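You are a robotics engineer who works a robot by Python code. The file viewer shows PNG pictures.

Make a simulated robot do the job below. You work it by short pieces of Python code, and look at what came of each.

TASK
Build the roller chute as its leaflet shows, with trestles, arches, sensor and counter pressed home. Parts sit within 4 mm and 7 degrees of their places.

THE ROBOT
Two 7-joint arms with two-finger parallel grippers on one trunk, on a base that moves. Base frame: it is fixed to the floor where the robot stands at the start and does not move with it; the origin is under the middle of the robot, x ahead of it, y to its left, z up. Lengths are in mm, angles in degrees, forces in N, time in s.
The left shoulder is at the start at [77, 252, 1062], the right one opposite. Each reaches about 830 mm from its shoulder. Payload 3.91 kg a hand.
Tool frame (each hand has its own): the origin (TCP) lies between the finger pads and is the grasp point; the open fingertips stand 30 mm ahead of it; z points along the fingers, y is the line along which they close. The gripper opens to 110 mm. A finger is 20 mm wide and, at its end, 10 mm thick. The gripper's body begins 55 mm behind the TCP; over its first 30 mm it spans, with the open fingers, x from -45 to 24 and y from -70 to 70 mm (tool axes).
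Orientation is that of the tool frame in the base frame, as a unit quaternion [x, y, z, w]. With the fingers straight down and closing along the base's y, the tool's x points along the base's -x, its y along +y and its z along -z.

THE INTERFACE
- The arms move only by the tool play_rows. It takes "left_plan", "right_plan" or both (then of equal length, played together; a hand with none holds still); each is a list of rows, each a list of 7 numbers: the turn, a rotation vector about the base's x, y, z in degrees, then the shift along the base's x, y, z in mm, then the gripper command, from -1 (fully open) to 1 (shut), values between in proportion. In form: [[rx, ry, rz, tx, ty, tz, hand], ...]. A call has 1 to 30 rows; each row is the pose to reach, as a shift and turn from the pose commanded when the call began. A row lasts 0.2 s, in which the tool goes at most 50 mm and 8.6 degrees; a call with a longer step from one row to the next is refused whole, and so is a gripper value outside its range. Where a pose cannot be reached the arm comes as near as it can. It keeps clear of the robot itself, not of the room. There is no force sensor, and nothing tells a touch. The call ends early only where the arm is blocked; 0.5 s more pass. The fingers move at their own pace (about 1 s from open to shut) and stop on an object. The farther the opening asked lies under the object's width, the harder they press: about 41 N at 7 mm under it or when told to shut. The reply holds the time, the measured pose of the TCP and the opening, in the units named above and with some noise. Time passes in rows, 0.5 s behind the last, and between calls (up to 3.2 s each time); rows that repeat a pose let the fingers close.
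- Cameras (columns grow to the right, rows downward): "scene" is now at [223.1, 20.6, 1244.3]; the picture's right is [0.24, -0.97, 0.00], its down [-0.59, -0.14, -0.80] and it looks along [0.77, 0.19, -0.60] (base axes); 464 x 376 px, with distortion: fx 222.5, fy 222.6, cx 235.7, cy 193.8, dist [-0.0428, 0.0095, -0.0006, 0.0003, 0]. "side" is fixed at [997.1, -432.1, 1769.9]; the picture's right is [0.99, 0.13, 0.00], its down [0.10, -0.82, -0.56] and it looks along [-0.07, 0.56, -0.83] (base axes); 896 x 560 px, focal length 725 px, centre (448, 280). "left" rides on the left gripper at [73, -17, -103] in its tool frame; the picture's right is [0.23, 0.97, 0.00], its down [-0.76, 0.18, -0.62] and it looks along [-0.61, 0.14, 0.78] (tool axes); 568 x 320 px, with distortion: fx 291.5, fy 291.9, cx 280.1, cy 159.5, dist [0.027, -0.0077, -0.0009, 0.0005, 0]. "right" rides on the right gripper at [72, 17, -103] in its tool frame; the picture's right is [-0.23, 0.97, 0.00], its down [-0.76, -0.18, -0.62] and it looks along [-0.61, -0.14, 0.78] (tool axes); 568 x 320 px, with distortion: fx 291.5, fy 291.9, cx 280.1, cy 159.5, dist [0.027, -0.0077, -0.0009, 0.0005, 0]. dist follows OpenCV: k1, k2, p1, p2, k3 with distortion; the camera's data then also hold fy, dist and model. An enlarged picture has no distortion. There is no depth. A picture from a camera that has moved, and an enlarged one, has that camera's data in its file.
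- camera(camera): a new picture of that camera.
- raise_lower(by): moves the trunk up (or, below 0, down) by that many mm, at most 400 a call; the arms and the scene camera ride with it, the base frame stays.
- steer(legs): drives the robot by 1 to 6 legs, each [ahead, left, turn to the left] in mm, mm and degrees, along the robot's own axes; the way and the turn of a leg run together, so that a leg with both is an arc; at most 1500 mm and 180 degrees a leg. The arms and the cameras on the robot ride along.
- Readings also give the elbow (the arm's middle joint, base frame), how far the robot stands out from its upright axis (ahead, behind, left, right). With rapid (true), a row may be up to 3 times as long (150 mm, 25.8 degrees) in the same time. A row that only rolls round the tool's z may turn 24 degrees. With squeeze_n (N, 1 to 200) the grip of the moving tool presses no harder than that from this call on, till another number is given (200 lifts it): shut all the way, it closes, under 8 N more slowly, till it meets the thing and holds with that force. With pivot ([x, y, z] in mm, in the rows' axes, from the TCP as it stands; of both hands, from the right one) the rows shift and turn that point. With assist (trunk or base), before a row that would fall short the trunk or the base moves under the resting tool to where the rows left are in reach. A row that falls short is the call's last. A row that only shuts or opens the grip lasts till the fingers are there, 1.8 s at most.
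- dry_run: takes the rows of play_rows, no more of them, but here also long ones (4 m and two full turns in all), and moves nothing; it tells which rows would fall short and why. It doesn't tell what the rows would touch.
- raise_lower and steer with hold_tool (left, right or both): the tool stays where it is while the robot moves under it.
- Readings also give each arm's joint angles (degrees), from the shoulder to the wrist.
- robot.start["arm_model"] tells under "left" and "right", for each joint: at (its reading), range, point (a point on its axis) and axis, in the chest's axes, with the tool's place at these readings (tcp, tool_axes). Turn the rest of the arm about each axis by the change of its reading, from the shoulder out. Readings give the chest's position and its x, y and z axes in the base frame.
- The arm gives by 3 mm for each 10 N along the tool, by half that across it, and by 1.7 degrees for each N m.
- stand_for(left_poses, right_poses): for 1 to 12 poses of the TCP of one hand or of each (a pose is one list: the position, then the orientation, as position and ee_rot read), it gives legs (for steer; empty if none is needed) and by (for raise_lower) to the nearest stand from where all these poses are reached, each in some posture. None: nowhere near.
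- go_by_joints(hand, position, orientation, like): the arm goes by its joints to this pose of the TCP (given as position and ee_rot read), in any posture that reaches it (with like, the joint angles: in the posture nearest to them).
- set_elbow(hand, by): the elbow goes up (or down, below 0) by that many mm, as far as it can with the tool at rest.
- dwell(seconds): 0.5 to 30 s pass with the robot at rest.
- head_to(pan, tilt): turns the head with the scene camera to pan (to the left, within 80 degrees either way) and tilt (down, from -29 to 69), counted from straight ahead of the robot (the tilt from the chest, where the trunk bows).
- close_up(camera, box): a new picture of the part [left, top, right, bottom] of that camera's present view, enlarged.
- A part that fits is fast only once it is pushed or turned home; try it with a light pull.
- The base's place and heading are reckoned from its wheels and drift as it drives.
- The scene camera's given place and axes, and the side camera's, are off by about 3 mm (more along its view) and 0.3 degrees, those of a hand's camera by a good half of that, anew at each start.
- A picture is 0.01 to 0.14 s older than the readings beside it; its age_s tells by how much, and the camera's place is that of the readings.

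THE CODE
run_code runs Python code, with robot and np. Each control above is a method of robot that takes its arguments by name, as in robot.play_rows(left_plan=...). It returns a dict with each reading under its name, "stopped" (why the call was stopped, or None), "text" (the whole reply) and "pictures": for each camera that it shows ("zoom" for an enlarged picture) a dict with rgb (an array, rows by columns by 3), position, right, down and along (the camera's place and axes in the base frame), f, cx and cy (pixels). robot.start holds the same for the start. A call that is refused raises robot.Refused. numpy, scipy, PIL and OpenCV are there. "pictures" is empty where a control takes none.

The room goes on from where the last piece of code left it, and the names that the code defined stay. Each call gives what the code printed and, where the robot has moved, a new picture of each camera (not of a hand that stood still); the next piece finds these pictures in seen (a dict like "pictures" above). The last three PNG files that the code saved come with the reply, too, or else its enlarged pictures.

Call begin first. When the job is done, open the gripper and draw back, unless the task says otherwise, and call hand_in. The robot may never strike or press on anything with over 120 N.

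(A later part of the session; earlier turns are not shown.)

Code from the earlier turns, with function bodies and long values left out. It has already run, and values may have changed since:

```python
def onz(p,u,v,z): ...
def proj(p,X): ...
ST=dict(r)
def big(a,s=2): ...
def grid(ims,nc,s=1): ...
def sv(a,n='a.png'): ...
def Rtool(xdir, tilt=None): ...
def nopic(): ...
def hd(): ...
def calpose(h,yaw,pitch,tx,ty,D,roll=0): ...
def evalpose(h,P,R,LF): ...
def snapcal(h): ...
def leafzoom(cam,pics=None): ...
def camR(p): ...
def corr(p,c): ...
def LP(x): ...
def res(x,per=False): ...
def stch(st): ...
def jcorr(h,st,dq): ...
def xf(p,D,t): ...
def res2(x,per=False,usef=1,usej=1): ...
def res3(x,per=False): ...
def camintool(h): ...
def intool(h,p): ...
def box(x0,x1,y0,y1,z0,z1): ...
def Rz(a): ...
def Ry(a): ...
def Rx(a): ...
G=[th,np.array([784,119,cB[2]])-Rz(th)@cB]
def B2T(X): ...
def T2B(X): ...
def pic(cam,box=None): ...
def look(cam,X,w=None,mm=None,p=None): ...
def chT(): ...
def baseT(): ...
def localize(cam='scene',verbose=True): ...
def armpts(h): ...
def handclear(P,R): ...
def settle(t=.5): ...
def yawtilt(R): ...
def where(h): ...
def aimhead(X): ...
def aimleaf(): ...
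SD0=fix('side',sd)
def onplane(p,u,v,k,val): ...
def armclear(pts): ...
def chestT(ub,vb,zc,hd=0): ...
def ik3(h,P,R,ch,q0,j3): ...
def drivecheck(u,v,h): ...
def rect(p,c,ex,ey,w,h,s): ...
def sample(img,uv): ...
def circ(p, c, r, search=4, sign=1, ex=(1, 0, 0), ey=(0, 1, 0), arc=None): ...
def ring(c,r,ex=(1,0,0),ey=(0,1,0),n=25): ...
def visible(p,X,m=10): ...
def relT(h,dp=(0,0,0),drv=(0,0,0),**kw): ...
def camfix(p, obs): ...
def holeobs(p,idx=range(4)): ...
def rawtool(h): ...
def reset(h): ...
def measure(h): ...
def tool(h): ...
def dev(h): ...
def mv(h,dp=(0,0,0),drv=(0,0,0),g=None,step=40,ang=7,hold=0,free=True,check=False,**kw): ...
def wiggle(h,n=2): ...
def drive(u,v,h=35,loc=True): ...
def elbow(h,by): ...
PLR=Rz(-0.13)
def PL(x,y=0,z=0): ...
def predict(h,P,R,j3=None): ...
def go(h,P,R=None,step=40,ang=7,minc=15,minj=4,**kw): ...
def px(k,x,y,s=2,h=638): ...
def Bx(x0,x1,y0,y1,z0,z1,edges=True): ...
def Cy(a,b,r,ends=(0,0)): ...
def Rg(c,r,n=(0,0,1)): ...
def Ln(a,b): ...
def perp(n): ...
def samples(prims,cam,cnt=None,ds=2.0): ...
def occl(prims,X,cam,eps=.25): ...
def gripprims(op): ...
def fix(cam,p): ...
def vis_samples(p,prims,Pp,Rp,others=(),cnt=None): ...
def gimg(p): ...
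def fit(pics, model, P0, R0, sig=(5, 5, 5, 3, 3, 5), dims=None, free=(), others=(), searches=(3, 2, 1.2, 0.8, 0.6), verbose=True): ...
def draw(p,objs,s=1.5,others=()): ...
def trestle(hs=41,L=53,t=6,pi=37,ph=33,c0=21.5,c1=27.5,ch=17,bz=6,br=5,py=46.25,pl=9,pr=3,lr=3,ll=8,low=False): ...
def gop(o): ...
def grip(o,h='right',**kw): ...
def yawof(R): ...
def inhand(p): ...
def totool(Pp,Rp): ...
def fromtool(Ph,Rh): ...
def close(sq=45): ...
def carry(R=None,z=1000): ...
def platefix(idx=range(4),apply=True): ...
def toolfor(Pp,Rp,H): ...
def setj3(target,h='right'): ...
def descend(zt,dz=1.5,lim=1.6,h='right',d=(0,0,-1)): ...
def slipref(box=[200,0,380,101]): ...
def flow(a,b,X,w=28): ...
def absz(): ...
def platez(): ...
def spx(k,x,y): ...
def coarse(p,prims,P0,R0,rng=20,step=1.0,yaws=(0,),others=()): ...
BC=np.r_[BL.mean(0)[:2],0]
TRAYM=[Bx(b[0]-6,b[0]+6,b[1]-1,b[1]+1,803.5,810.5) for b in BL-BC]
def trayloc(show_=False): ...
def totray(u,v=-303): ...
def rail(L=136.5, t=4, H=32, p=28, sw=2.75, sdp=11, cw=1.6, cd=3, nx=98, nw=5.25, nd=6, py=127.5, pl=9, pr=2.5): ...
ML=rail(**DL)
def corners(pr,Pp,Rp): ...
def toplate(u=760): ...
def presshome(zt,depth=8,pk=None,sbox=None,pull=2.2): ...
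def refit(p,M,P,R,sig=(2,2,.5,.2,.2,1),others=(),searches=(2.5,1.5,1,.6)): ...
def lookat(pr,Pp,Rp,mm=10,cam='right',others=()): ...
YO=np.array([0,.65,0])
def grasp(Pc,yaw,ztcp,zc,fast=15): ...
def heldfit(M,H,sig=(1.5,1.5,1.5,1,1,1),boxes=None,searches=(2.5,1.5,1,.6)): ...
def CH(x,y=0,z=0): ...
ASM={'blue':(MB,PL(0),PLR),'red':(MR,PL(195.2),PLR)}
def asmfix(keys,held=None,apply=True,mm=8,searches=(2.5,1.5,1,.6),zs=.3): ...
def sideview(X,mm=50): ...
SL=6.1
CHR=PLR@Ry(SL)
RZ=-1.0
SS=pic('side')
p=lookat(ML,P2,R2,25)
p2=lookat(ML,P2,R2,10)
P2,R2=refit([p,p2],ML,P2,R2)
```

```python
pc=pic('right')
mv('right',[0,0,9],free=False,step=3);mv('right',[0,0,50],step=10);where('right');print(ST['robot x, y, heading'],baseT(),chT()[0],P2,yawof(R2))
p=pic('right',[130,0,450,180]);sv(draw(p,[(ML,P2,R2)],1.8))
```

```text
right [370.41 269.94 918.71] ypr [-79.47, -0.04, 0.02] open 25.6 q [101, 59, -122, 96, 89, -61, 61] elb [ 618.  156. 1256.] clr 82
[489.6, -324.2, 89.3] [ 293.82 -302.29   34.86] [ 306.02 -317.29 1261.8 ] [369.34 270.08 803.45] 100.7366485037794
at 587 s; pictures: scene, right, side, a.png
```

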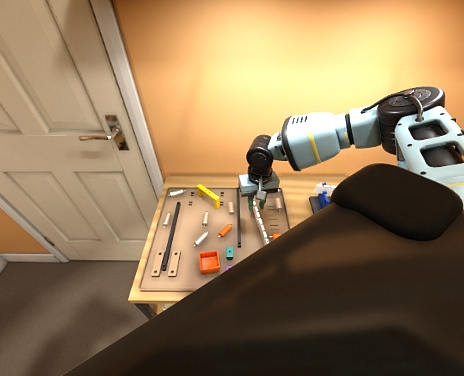

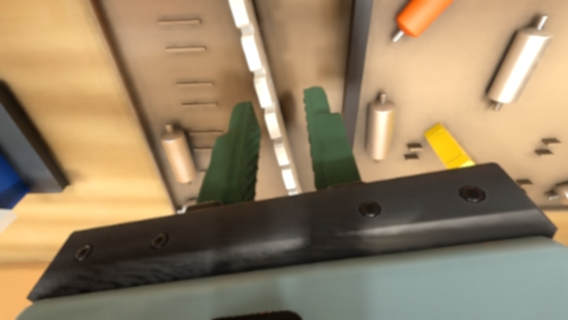

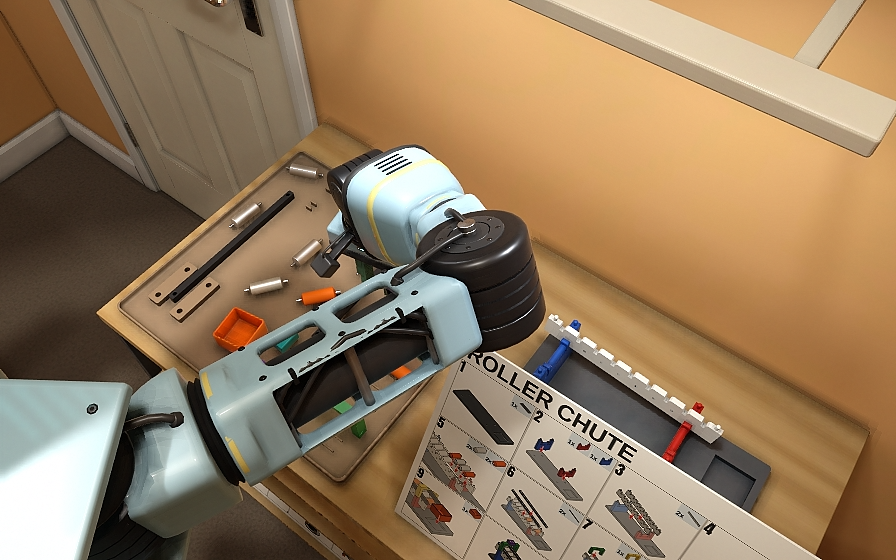

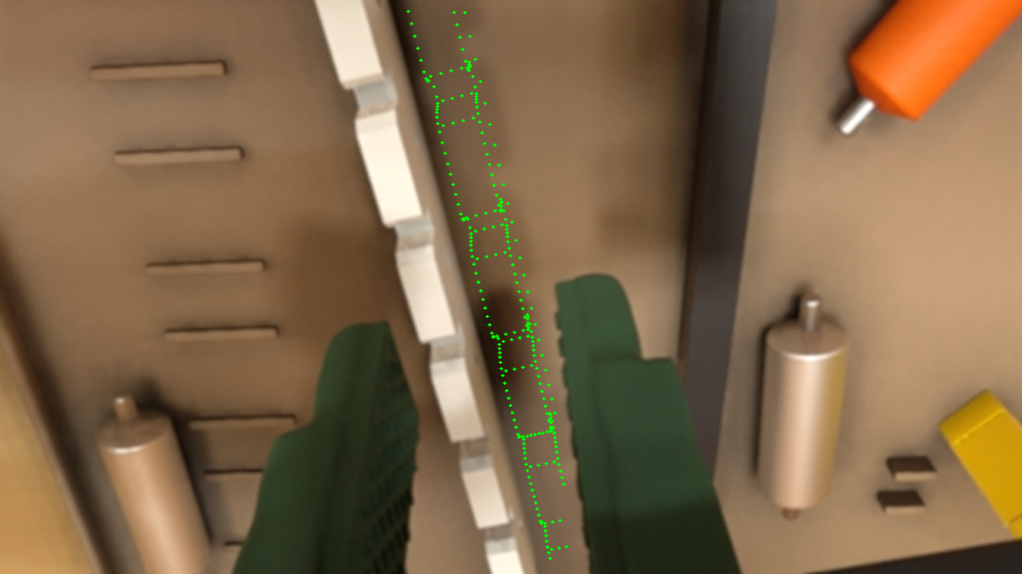

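```python
pp=pic('right');o=draw(pp,[(ML,P2,R2),(TRAYM,BC,np.eye(3))],1.6)
go('right',[315,335,1000],Rtool(-90));g0=[G[0],G[1].copy()];trayloc()
sn=pic('scene');
sv(o,'a.png')
s1=pic('side');sv(np.hstack([big(x['rgb'][200:430,290:520],2.5) for x in (SD0,SS,s1)]),'b.png')
```

```text
coarse 0.45 (next 0.23) [1. 0.] 0
fit dx [-0.35 -0.12  0.    0.   -0.   -0.04] n 223 of 271 med 0.18 sd [0.28 0.28 0.05 0.02 0.02 0.04] {}
trayloc [ 0.65 -0.12] 0.04 base [ 293.63 -302.1    34.9 ]
at 589 s; pictures: scene, right, side, a.png, b.png
```

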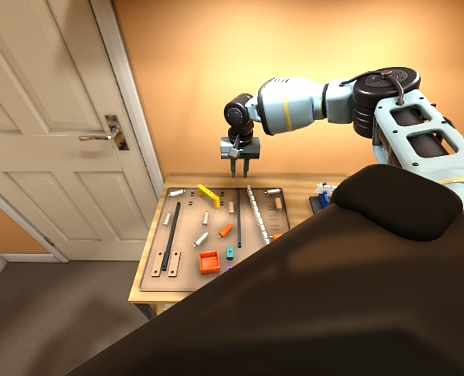

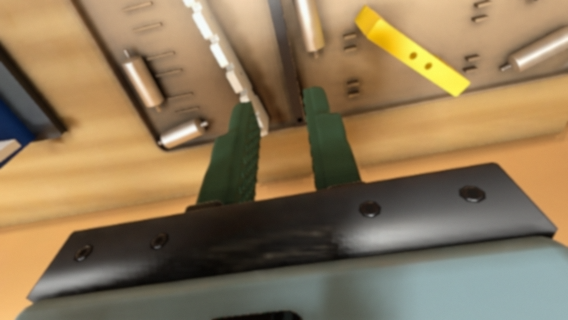

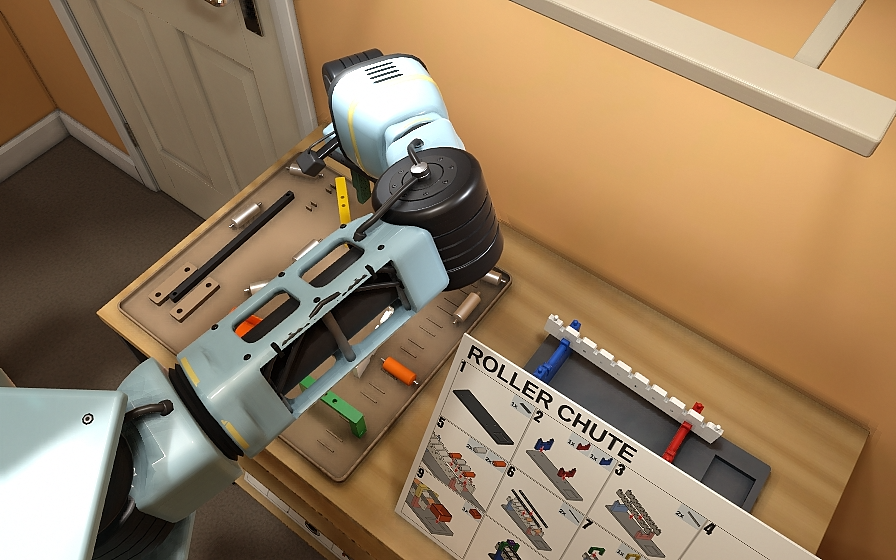

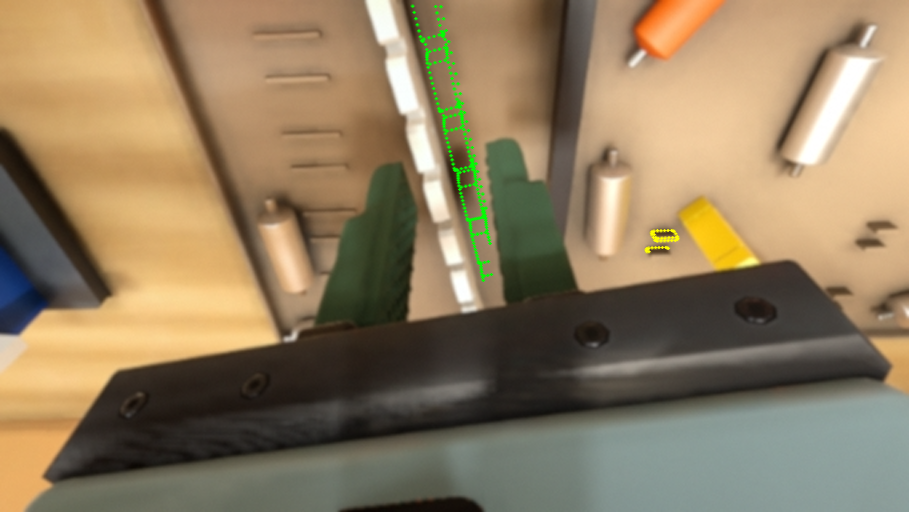

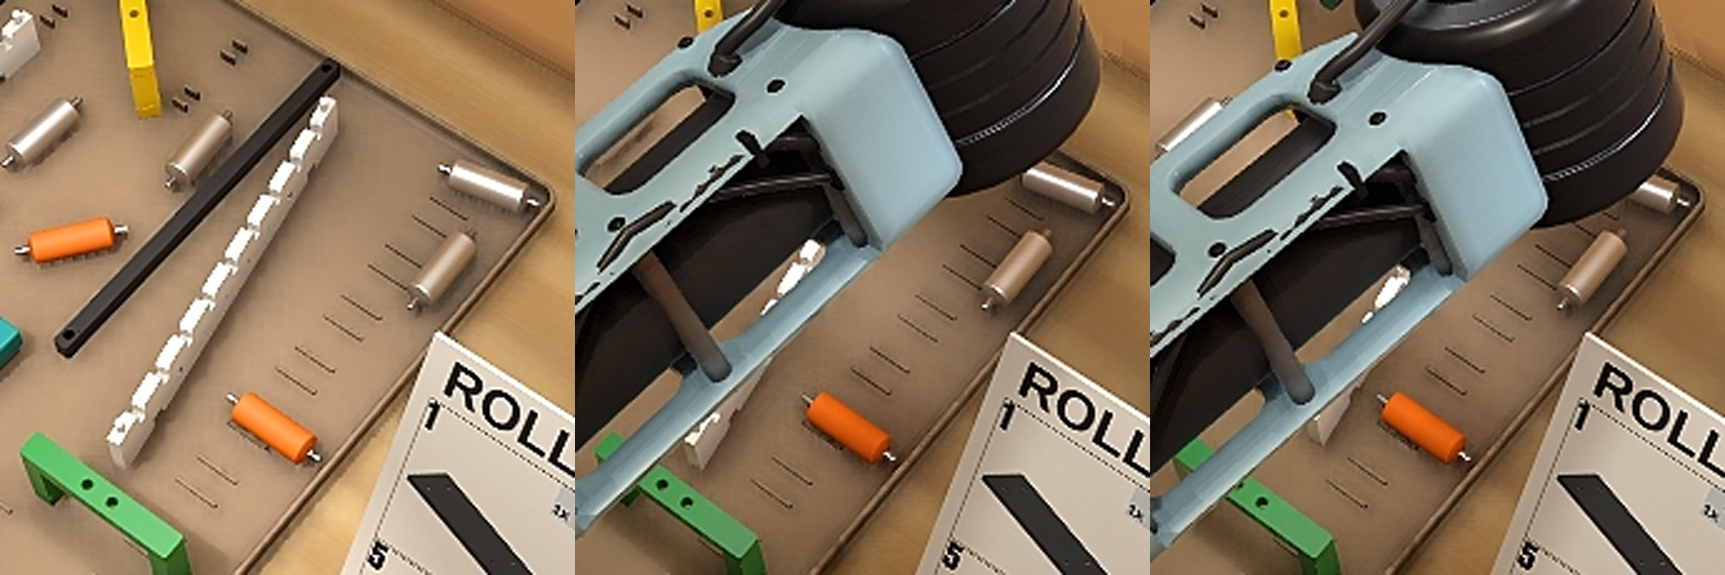

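```python
grip(110)
go('right',[400,275,985],Rtool(5));wiggle('right',1)
p2=look('right',[[340,420,840],[420,130,840],[340,420,800],[420,130,800]],mm=20)
P2n,R2n=coarse(p2,ML,P2+[14,5,0],R2,12,1,(-4,-3,-2,-1,0,1,2,3,4));P2n,R2n=refit(p2,ML,P2n,R2n)
sv(draw(p2,[(ML,P2n,R2n)],1.8))
```

```text
coarse 0.46 (next 0.27) [ 3. -5.] 0
fit dx [ 0.39 -0.07  0.63 -0.42 -0.05 -0.3 ] n 492 of 653 med 0.11 sd [0.05 0.07 0.16 0.1  0.1  0.04] {}
[386.33 270.48 804.08] yaw 100.44
at 596 s; pictures: scene, right, side, a.png
```

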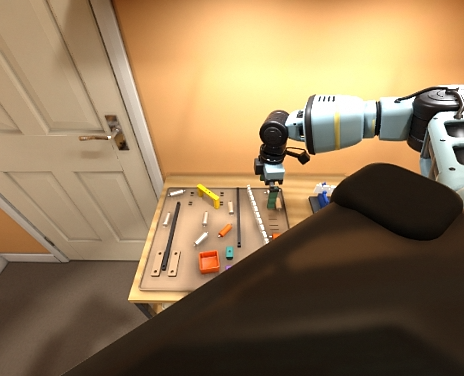

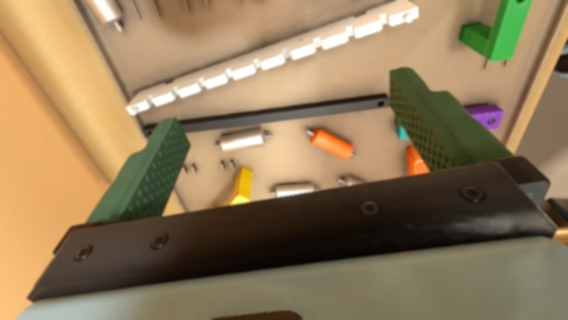

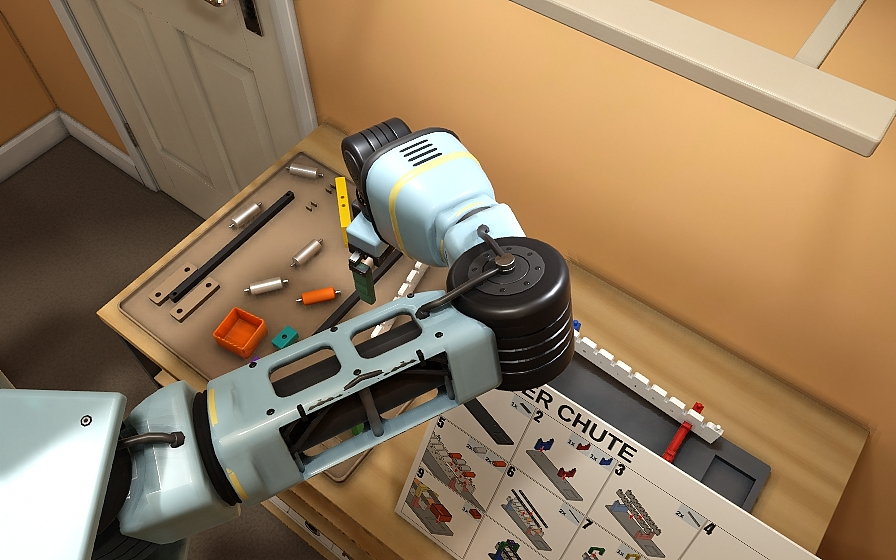

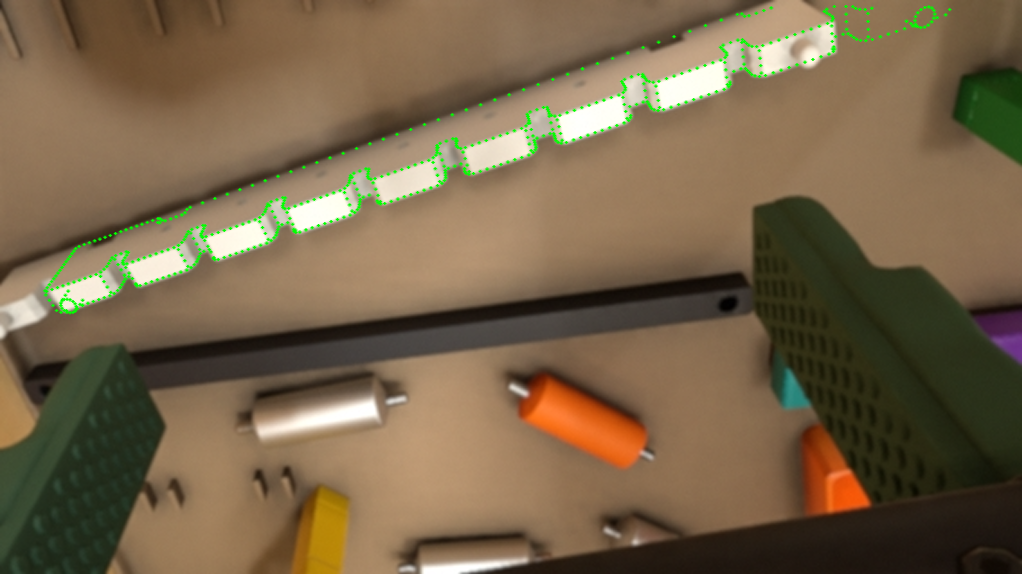

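```python
P2,R2=refit(p2,ML,P2n+R2n@[28,0,0],R2n);a0=draw(p2,[(ML,P2,R2)],1)
def edgescore(p,M,P,R,others=()):
    W,Tn,v,_=vis_samples(p,M,P,R,others);W=W[v];Tn=Tn[v];uv=proj(p,W);t=proj(p,W+.1*Tn)-uv;t/=np.linalg.norm(t,axis=1)[:,None]+1e-9;n=np.stack([-t[:,1],t[:,0]],1)
    k=(p['f']/((W-p['position'])@p['along']))[:,None];g=gimg(p)
    return float((np.linalg.norm(sample(g,uv+n*k*.7)-sample(g,uv-n*k*.7),axis=1)>.12).mean())
def grasp2(M,P,R,yaw,ztop,ztcp,op,off=(0,0,0),sig=(2,2,.4,.1,.1,1),minsc=.45,others=(),tol=2.5):
    # ztop: top of the part where the fingers pass it
    Rt=Rtool(yaw);grip(op);c=P+R@np.array(off,float);Pt=np.r_[c[:2],ztop+30+12]-Rt@YO
    go('right',Pt+[0,0,25],Rt,step=25);go('right',Pt,Rt,step=15)
    p=lookat(M,P,R,6,others=others);Pn,Rn=refit(p,M,P,R,sig=sig,others=others,searches=(2,1.2,.8));sc_=edgescore(p,M,Pn,Rn,others);sv(draw(p,[(M,Pn,Rn)],1,others),'g.png')
    print('hover check shift',Pn-P,'score %.2f'%sc_)
    if np.linalg.norm((Pn-P)[:2])>tol or sc_<minsc: raise RuntimeError('part not where expected')
    Rt=Rtool(yaw+yawof(Rn@R.T));c=Pn+Rn@np.array(off,float);go('right',np.r_[c[:2],ztop+30+2]-Rt@YO,Rt,step=10)
    if not(descend(max(ztop+30-5,ztcp),2.4) and descend(ztcp,6)): raise RuntimeError('contact on the way down')
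    return Pn,Rn
go('right',[381,298,960],Rtool(yawof(R2)-180));where('right')
P2,R2=grasp2(ML,P2,R2,yawof(R2)-180,837.5,844.5,30)
close(20);close(200);H2=totool(P2,R2)
mv('right',[0,0,12],step=4);mv('right',[0,0,90],step=20)
H2,ph=heldfit(ML,H2,sig=(1.5,1,.7,.5,.3,.5),boxes=[[200,0,380,101],[200,85,380,186]])
sv(grid([a0]+[draw(q,[(ML,*H2)],1) for q in ph],2),'b.png')
```

```text
fit dx [ 0.05  0.06 -0.1  -0.45 -0.02 -0.  ] n 564 of 645 med 0.13 sd [0.04 0.06 0.13 0.09 0.09 0.03] {}
[381.2  298.06 804.01] yaw 100.44
right [381.31 298.71 960.23] ypr [-79.39, -0.35, -0.03] open 110.0 q [104, 61, -118, 93, 92, -68, 54] elb [ 626.  153. 1267.] clr 104
fit dx [ 0.71  1.26  0.27  0.05  0.01 -0.02] n 189 of 234 med 0.16 sd [0.19 0.06 0.3  0.09 0.1  0.06] {}
[379.82 298.53 804.28] yaw 100.41
hover check shift [-1.37  0.47  0.27] score 0.82
4.8:(0.7 0.5 -0.0|0.1 -0.1) 2.4:(1.1 -0.3 0.1|0.0 -0.1) 0.0:(0.1 0.3 -0.1|0.1 -0.1)
12.0:(1.1 -0.1 -0.2|0.1 -0.1) 6.0:(0.4 0.2 0.0|0.1 -0.1) 0.0:(0.8 -0.1 0.1|0.1 -0.2)
closed: opening 7.5 dev [0.44 0.31 0.08] [ 0.04 -0.12 -0.23]
closed: opening 7.5 dev [0.43 0.3  0.07] [ 0.03 -0.12 -0.23]
held before [-0.    0.41 40.22]
fit dx [-0.29  0.52  0.39  0.11 -0.02  0.16] n 116 of 136 med 0.05 sd [0.25 0.13 0.4  0.21 0.28 0.13] {}
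held [ 0.29  0.93 39.84] [[-1.0, 0.0015, -0.0004], [0.0015, 1.0, -0.0031], [0.0004, -0.0031, -1.0]]
at 619 s; pictures: scene, right, side, g.png, b.png
```

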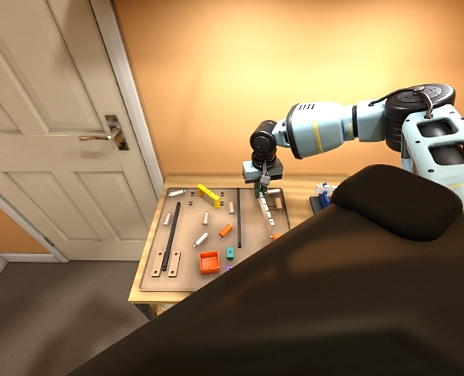

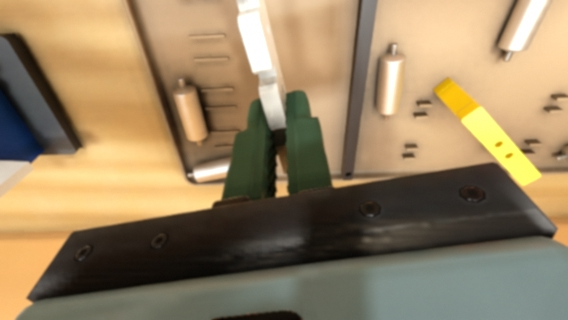

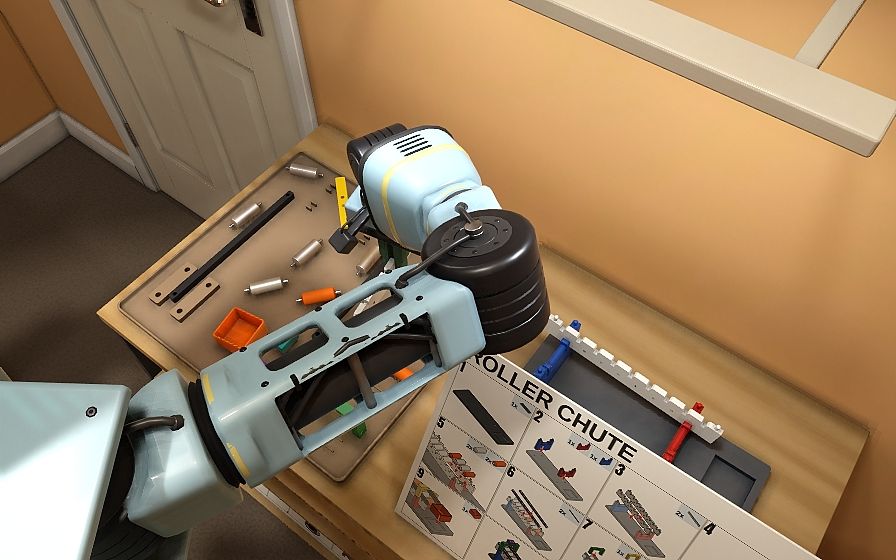

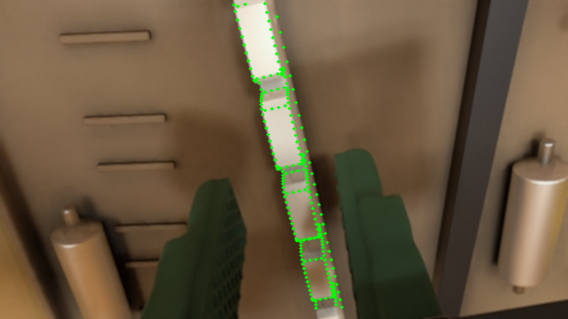

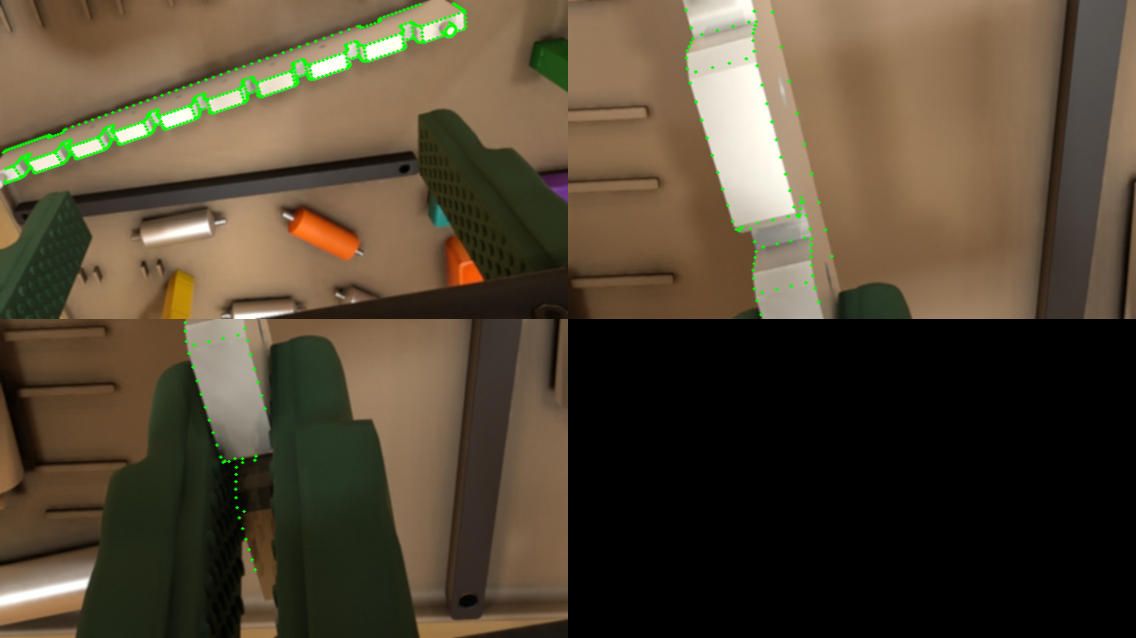

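```python
H2=(np.array([.25,.8,40.0]),Rtool(0).T@Rz(180))
carry(Rtool(-80));go('right',tool('right')[0],Rtool(0));toplate(745)
Pt,Rt=toolfor(CH(0,-32.3,RZ),CHR@Rz(180),H2);print(Pt,yawtilt(Rt))
go('right',Pt+[80,15,75],Rt);setj3(-130);wiggle('right',1)
g0=G[1].copy()
o=asmfix(['red'],(ML,H2));g1=G[1].copy();G[1]=g0.copy()
go('right',Pt+[-25,15,65],Rt);wiggle('right',1)
o+=asmfix(['blue'],(ML,H2));G[1]=(G[1]+g1)/2;where('right');print(predict('right',Pt,Rt))
sv(grid(o,2,1))
```

```text
loc 109 [3.62, -1.51, 0.05, -0.0, 0.0, 0.29] px 0.09 base [ 747.72 -306.83   34.79]
[734.62 303.37 888.16] [-0.13  6.1   0.  ]
fit dx [ 0.07 -0.17  0.17 -0.   -0.   -0.04] n 286 of 296 med 0.16 sd [0.06 0.05 0.19 0.02 0.02 0.04] {}
asm off [[0.07, -0.17, 0.17]]
fit dx [-0.41 -0.18 -0.04  0.    0.   -0.  ] n 76 of 76 med 0.05 sd [0.23 0.06 0.28 0.02 0.02 0.05] {}
asm off [[-0.41, -0.18, -0.04]]
right [709.38 318.29 952.98] ypr [-0.13, 6.05, -0.06] open 7.5 q [102, 43, -119, 76, 103, -60, -26] elb [ 973.  172. 1265.] clr 77
(array([  94.3 ,   45.04, -119.2 ,   77.6 ,   98.19,  -53.59,  -25.12]), np.float64(30.285335090638), np.float64(27.799999999999997), np.float64(6.599510339856209e-13))
at 641 s; pictures: scene, right, left, side, a.png
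```

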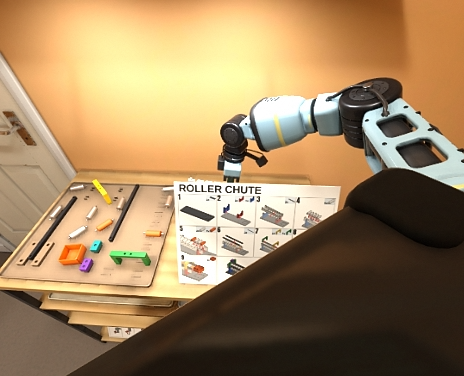

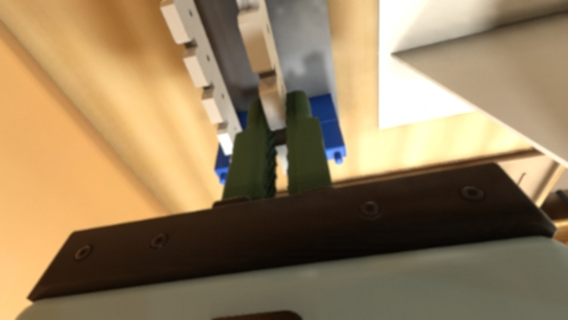

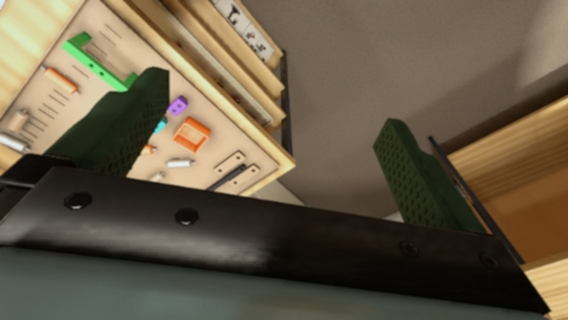

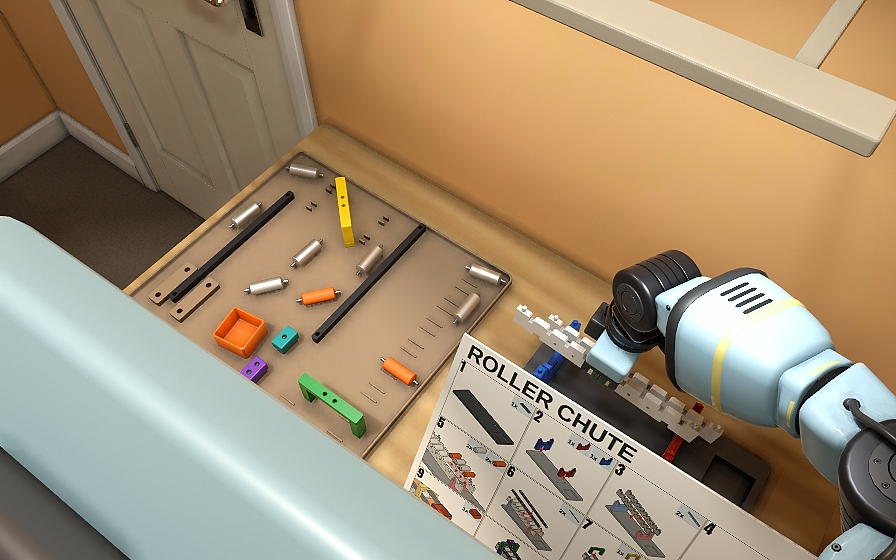

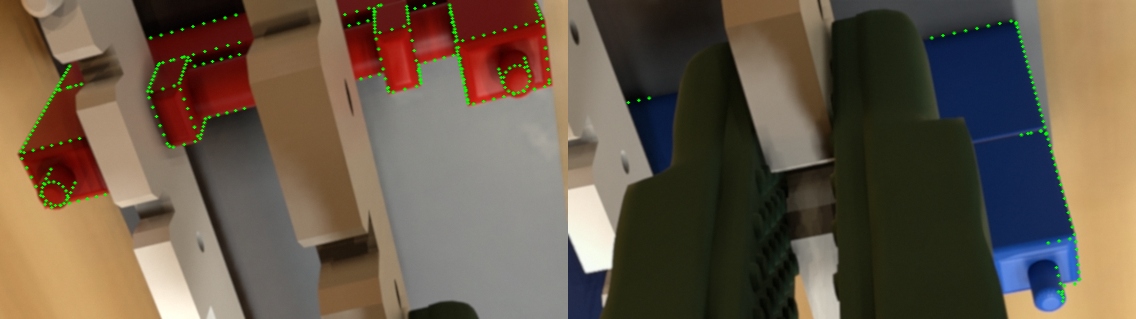

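```python
Pt,Rt=toolfor(CH(0,-32.3,RZ),CHR@Rz(180),H2)
go('right',Pt+[0,2,44],Rt,step=15);setj3(-130);wiggle('right',1);go('right',Pt+[0,2,33],Rt,step=5)
ok=descend(Pt[2]+16,3)
if ok:
    mv('right',[0,-1.9,0],step=1);where('right')
    ok=descend(Pt[2]-3,1.5,lim=1.8);print('abs',absz()-Pt[2],*dev('right'));where('right')
nopic()
```

```text
14.0:(0.2 -1.2 0.1|0.3 0.1) 11.0:(0.8 -0.2 -0.1|0.4 -0.0) 8.0:(0.1 -0.4 0.2|0.3 -0.1) 5.0:(0.1 0.0 -0.2|0.3 0.0) 2.0:(0.6 -0.1 0.4|0.3 0.0) 0.0:(-0.9 -0.5 0.0|0.3 0.0)
right [734.56 303.46 903.98] ypr [-0.01, 6.14, 0.27] open 7.5 q [97, 46, -121, 80, 99, -54, -24] elb [ 987.  172. 1246.] clr 41
17.3:(0.7 -0.2 0.4|0.1 -0.1) 15.8:(0.7 0.1 1.1|0.2 -0.1) 14.3:(0.7 -1.2 0.0|0.1 -0.0) 12.8:(0.7 -1.0 0.3|0.0 -0.0) 11.3:(0.6 -0.2 0.5|0.0 -0.0) 9.8:(0.8 -0.1 0.5|0.1 -0.1) 8.3:(0.9 0.5 1.1|0.1 0.0) 6.8:(-0.1 -0.5 0.2|0.1 -0.0) 5.3:(1.1 -0.1 0.6|0.1 -0.0) 3.8:(0.9 0.2 0.4|0.1 -0.1) 2.3:(0.9 0.1 1.9|0.1 -0.1)
CONTACT [0.92 0.14 1.91] [ 0.07 -0.09 -0.12]
abs 1.2316152152841369 [0.92 0.14 1.91] [ 0.07 -0.09 -0.12]
right [734.56 303.46 887.48] ypr [-0.01, 6.14, 0.27] open 7.5 q [95, 45, -121, 78, 98, -53, -24] elb [ 985.  171. 1236.] clr 30
at 667 s; pictures: scene, right, side, n.png
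```

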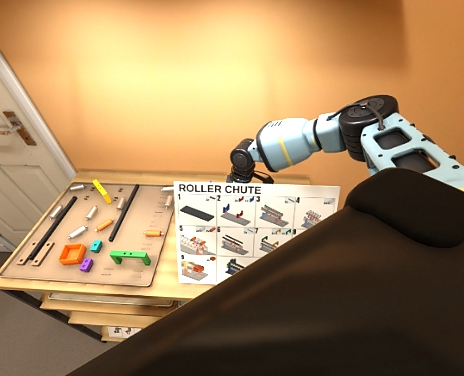

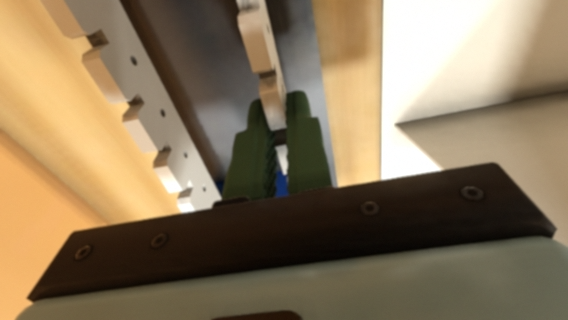

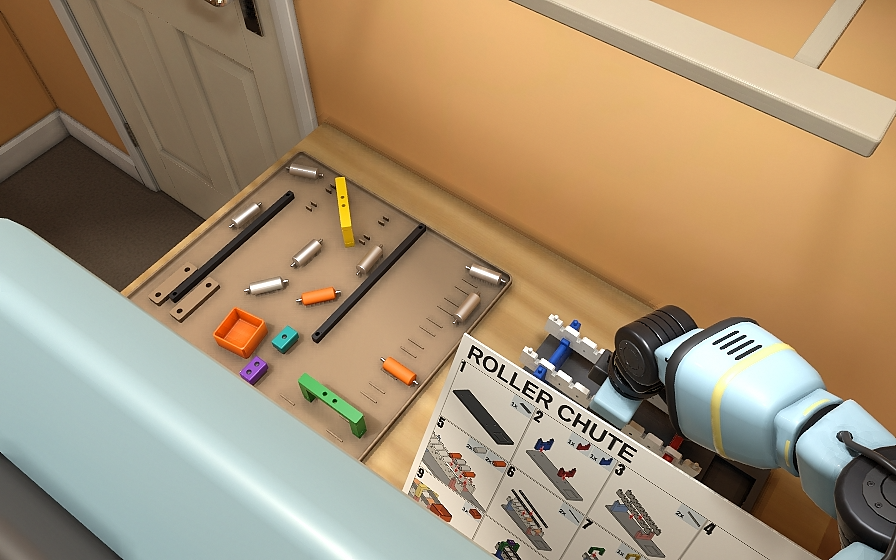

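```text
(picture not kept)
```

```python
zs=presshome(Pt[2],3.5,pull=0)
grip(24);mv('right',[0,0,25],step=8);mv('right',[0,10,50],step=20);grip(110)
ASM['railN']=(ML,CH(0,-32.3,RZ),CHR)
go('right',[730,300,985],Rtool(-90));wiggle('right',1)
pa=look('right',[CH(x,y,zz) for x in(-137,137) for y in(-36,36) for zz in(0,40)],mm=5)
go('right',[760,335,1000],Rtool(0));wiggle('right',1)
pb=look('right',[CH(x,y,zz) for x in(-137,60) for y in(-36,36) for zz in(0,40)],mm=5)
FR={}
for k in('railF','railN'):
    oth=[v for kk,v in ASM.items() if kk!=k]
    Pq,Rq,_=fit([pa,pb],*ASM[k],sig=(2,1,2,1,.5,.3),others=oth,searches=(2,1.2,.8));FR[k]=(ML,Pq,Rq);print(k,CHR.T@(Pq-CH(0)))
sv(grid([draw(q,list(FR.values()),1.7,[ASM['blue'],ASM['red']]) for q in(pa,pb)],1))
```

```text
press -2.2:1.14 -3.5:1.10 dev [0.91 0.17 4.6 ] [ 0.11 -0.09 -0.13] slip 
neutral 1.69
Traceback (most recent call last):
  File "code81", line 5, in <module>
    go('right',[730,300,985],Rtool(-90));wiggle('right',1)
    ~~^^^^^^^^^^^^^^^^^^^^^^^^^^^^^^^^^^
  File "code46", line 14, in go
    if cm<minc or jm<minj or em>1: raise RuntimeError('refused: clearance %.0f joint margin %.0f err %.1f q %s'%(cm,jm,em,q.round()))
                                   ^^^^^^^^^^^^^^^^^^^^^^^^^^^^^^^^^^^^^^^^^^^^^^^^^^^^^^^^^^^^^^^^^^^^^^^^^^^^^^^^^^^^^^^^^^^^^^^^^^
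RuntimeError: refused: clearance 4 joint margin 28 err 0.0 q [ 106.   46. -119.   83.   99.  -68.   69.]
at 677 s; pictures: scene, right, side
```

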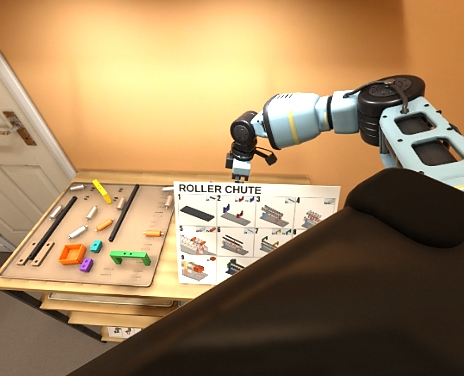

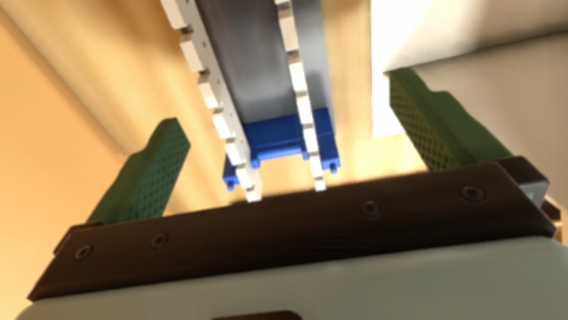

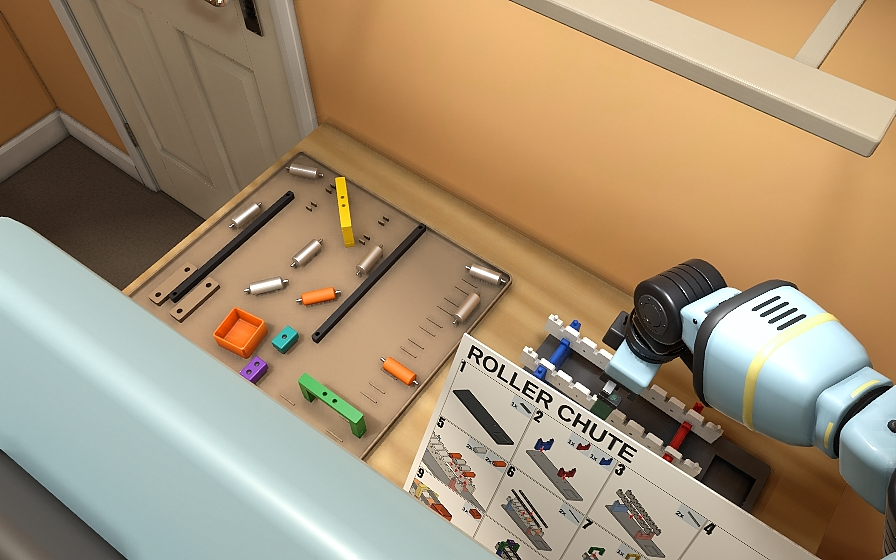

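```python
go('right',[730,335,975]);go('right',[730,322,975],Rtool(-90));wiggle('right',1)
pa=look('right',[CH(x,y,zz) for x in(-137,137) for y in(-36,36) for zz in(0,40)],mm=5)
go('right',[730,335,975]);go('right',[760,335,1000],Rtool(0));wiggle('right',1)
pb=look('right',[CH(x,y,zz) for x in(-137,60) for y in(-36,36) for zz in(0,40)],mm=5)
go('right',[850,335,960],Rtool(0));wiggle('right',1)
pc=look('right',[CH(x,y,zz) for x in(30,137) for y in(-36,36) for zz in(0,40)],mm=5)
FR={}
for k in('railF','railN'):
    oth=[v for kk,v in ASM.items() if kk!=k]
    Pq,Rq,_=fit([pa,pb,pc],*ASM[k],sig=(2,1,2,1,.5,.3),others=oth,searches=(2,1.2,.8));FR[k]=(ML,Pq,Rq);print(k,CHR.T@(Pq-CH(0)))
sv(grid([draw(q,list(FR.values()),1.2,[ASM['blue'],ASM['red']]) for q in(pa,pb,pc)],2))
```

```text
fit dx [ 1.06 -0.64 -0.08 -1.91 -0.36 -0.35] n 906 of 1103 med 0.23 sd [0.04 0.05 0.08 0.1  0.06 0.02] {}
railF [ 1.06 31.66 -1.08]
fit dx [ 0.38  0.45  0.24 -0.28 -0.01 -0.13] n 844 of 1217 med 0.31 sd [0.05 0.05 0.09 0.1  0.07 0.02] {}
railN [  0.38 -31.85  -0.76]
at 693 s; pictures: scene, right, side, a.png
```

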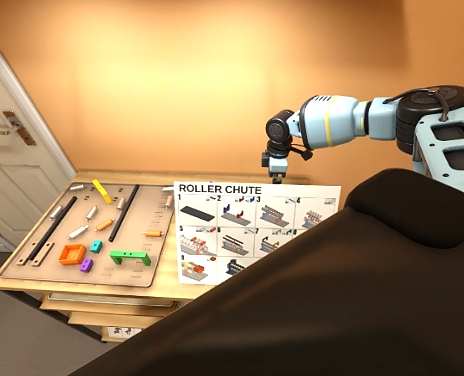

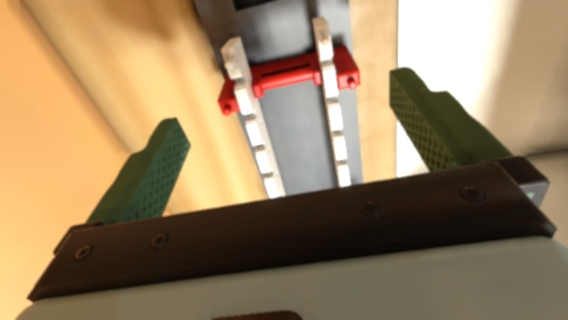

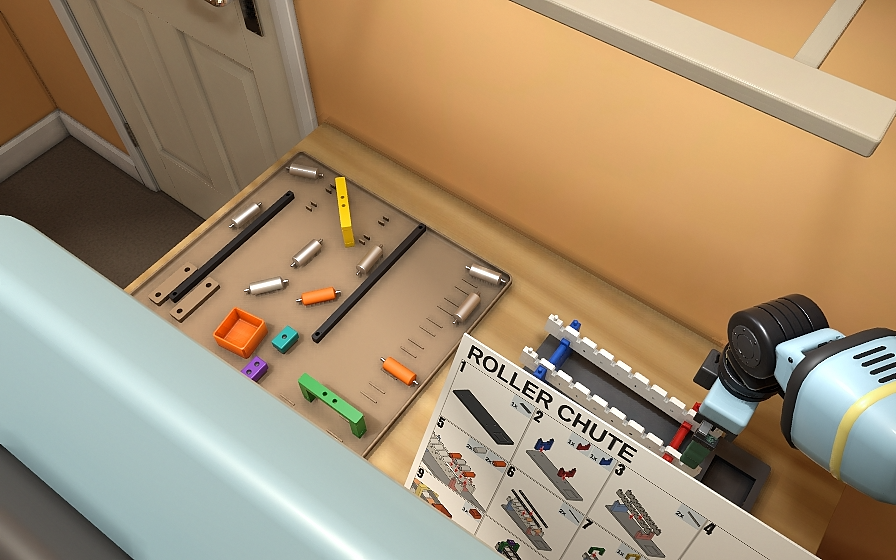

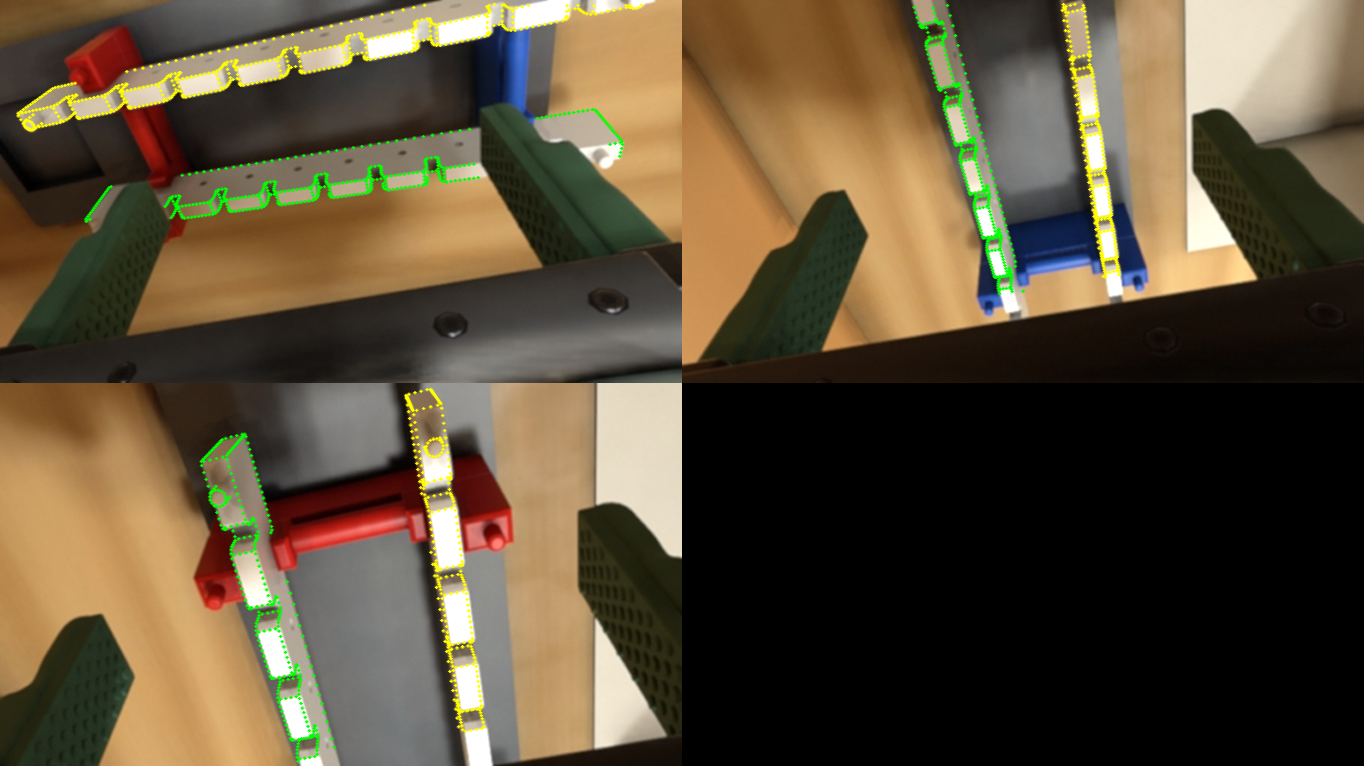

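```python
for k,x in(('railF',.8),('railN',.4)): ASM[k]=(ML,CH(x,32.3*(1 if k=='railF' else -1),RZ),CHR)
carry(Rtool(0));go('right',tool('right')[0],Rtool(-90))
SDn=pic('side')
RO={}
for n,a,b in[('S1',(287,168),(323,175)),('S2',(230,225),(261,203)),('S3',(291,265),(323,239)),('S4',(244,291),(288,281)),('S5',(357,276),(383,245)),('S6',(465,267),(504,279)),('S7',(454,323),(479,291)),('O1',(297,300),(340,291)),('O2',(380,359),(418,383))]:
    A_,B_=onz(SDn,*a,812.5),onz(SDn,*b,812.5);yw=np.degrees(np.arctan2(*(B_-A_)[[1,0]]));RO[n]=((A_+B_)/2,Rz(yw));print(n,(A_+B_)/2,round(yw),round(np.linalg.norm(A_-B_)))
totray(230)
def roller(r=9.8,b=23,c=27.5,ra=2.4,L=34):
    return [Cy((-b,0,0),(b,0,0),r,(1,1)),Cy((c,0,0),(L,0,0),ra,(0,1)),Cy((-c,0,0),(-L,0,0),ra,(0,1)),Cy((-c,0,0),(c,0,0),ra+.5)][:3]
P,R=RO['O1'];QV=[]
for d,yw in[((0,0),yawof(R)-90),((0,0),yawof(R)-180)]:
    go('right',[P[0],P[1],905],Rtool(yw));wiggle('right',1);QV.append(lookat(roller(),P,R,25))
sv(grid([draw(q,[(roller(),P,R)],1.3) for q in QV],2))
```

```text
S1 [ 71.6  413.09 812.5 ] 22 68
S2 [ 56.84 281.9  812.5 ] 83 66
S3 [195.57 285.07 812.5 ] 85 70
S4 [189.02 196.79 812.5 ] 52 70
S5 [289.41 333.37 812.5 ] 95 73
S6 [452.77 423.07 812.5 ] 16 66
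S7 [467.25 354.39 812.5 ] 92 71
O1 [268.05 232.97 812.5 ] 51 68
O2 [451.92 205.11 812.5 ] 2 69
coarse 0.35 (next 0.20) [6. 0.] 0
fit dx [-0.05 -0.34  0.01  0.   -0.   -0.08] n 159 of 209 med 0.20 sd [0.29 0.29 0.05 0.02 0.02 0.05] {}
trayloc [ 5.95 -0.34] 0.08 base [ 221.04 -304.04   34.78]
at 716 s; pictures: scene, right, left, side, a.png
```

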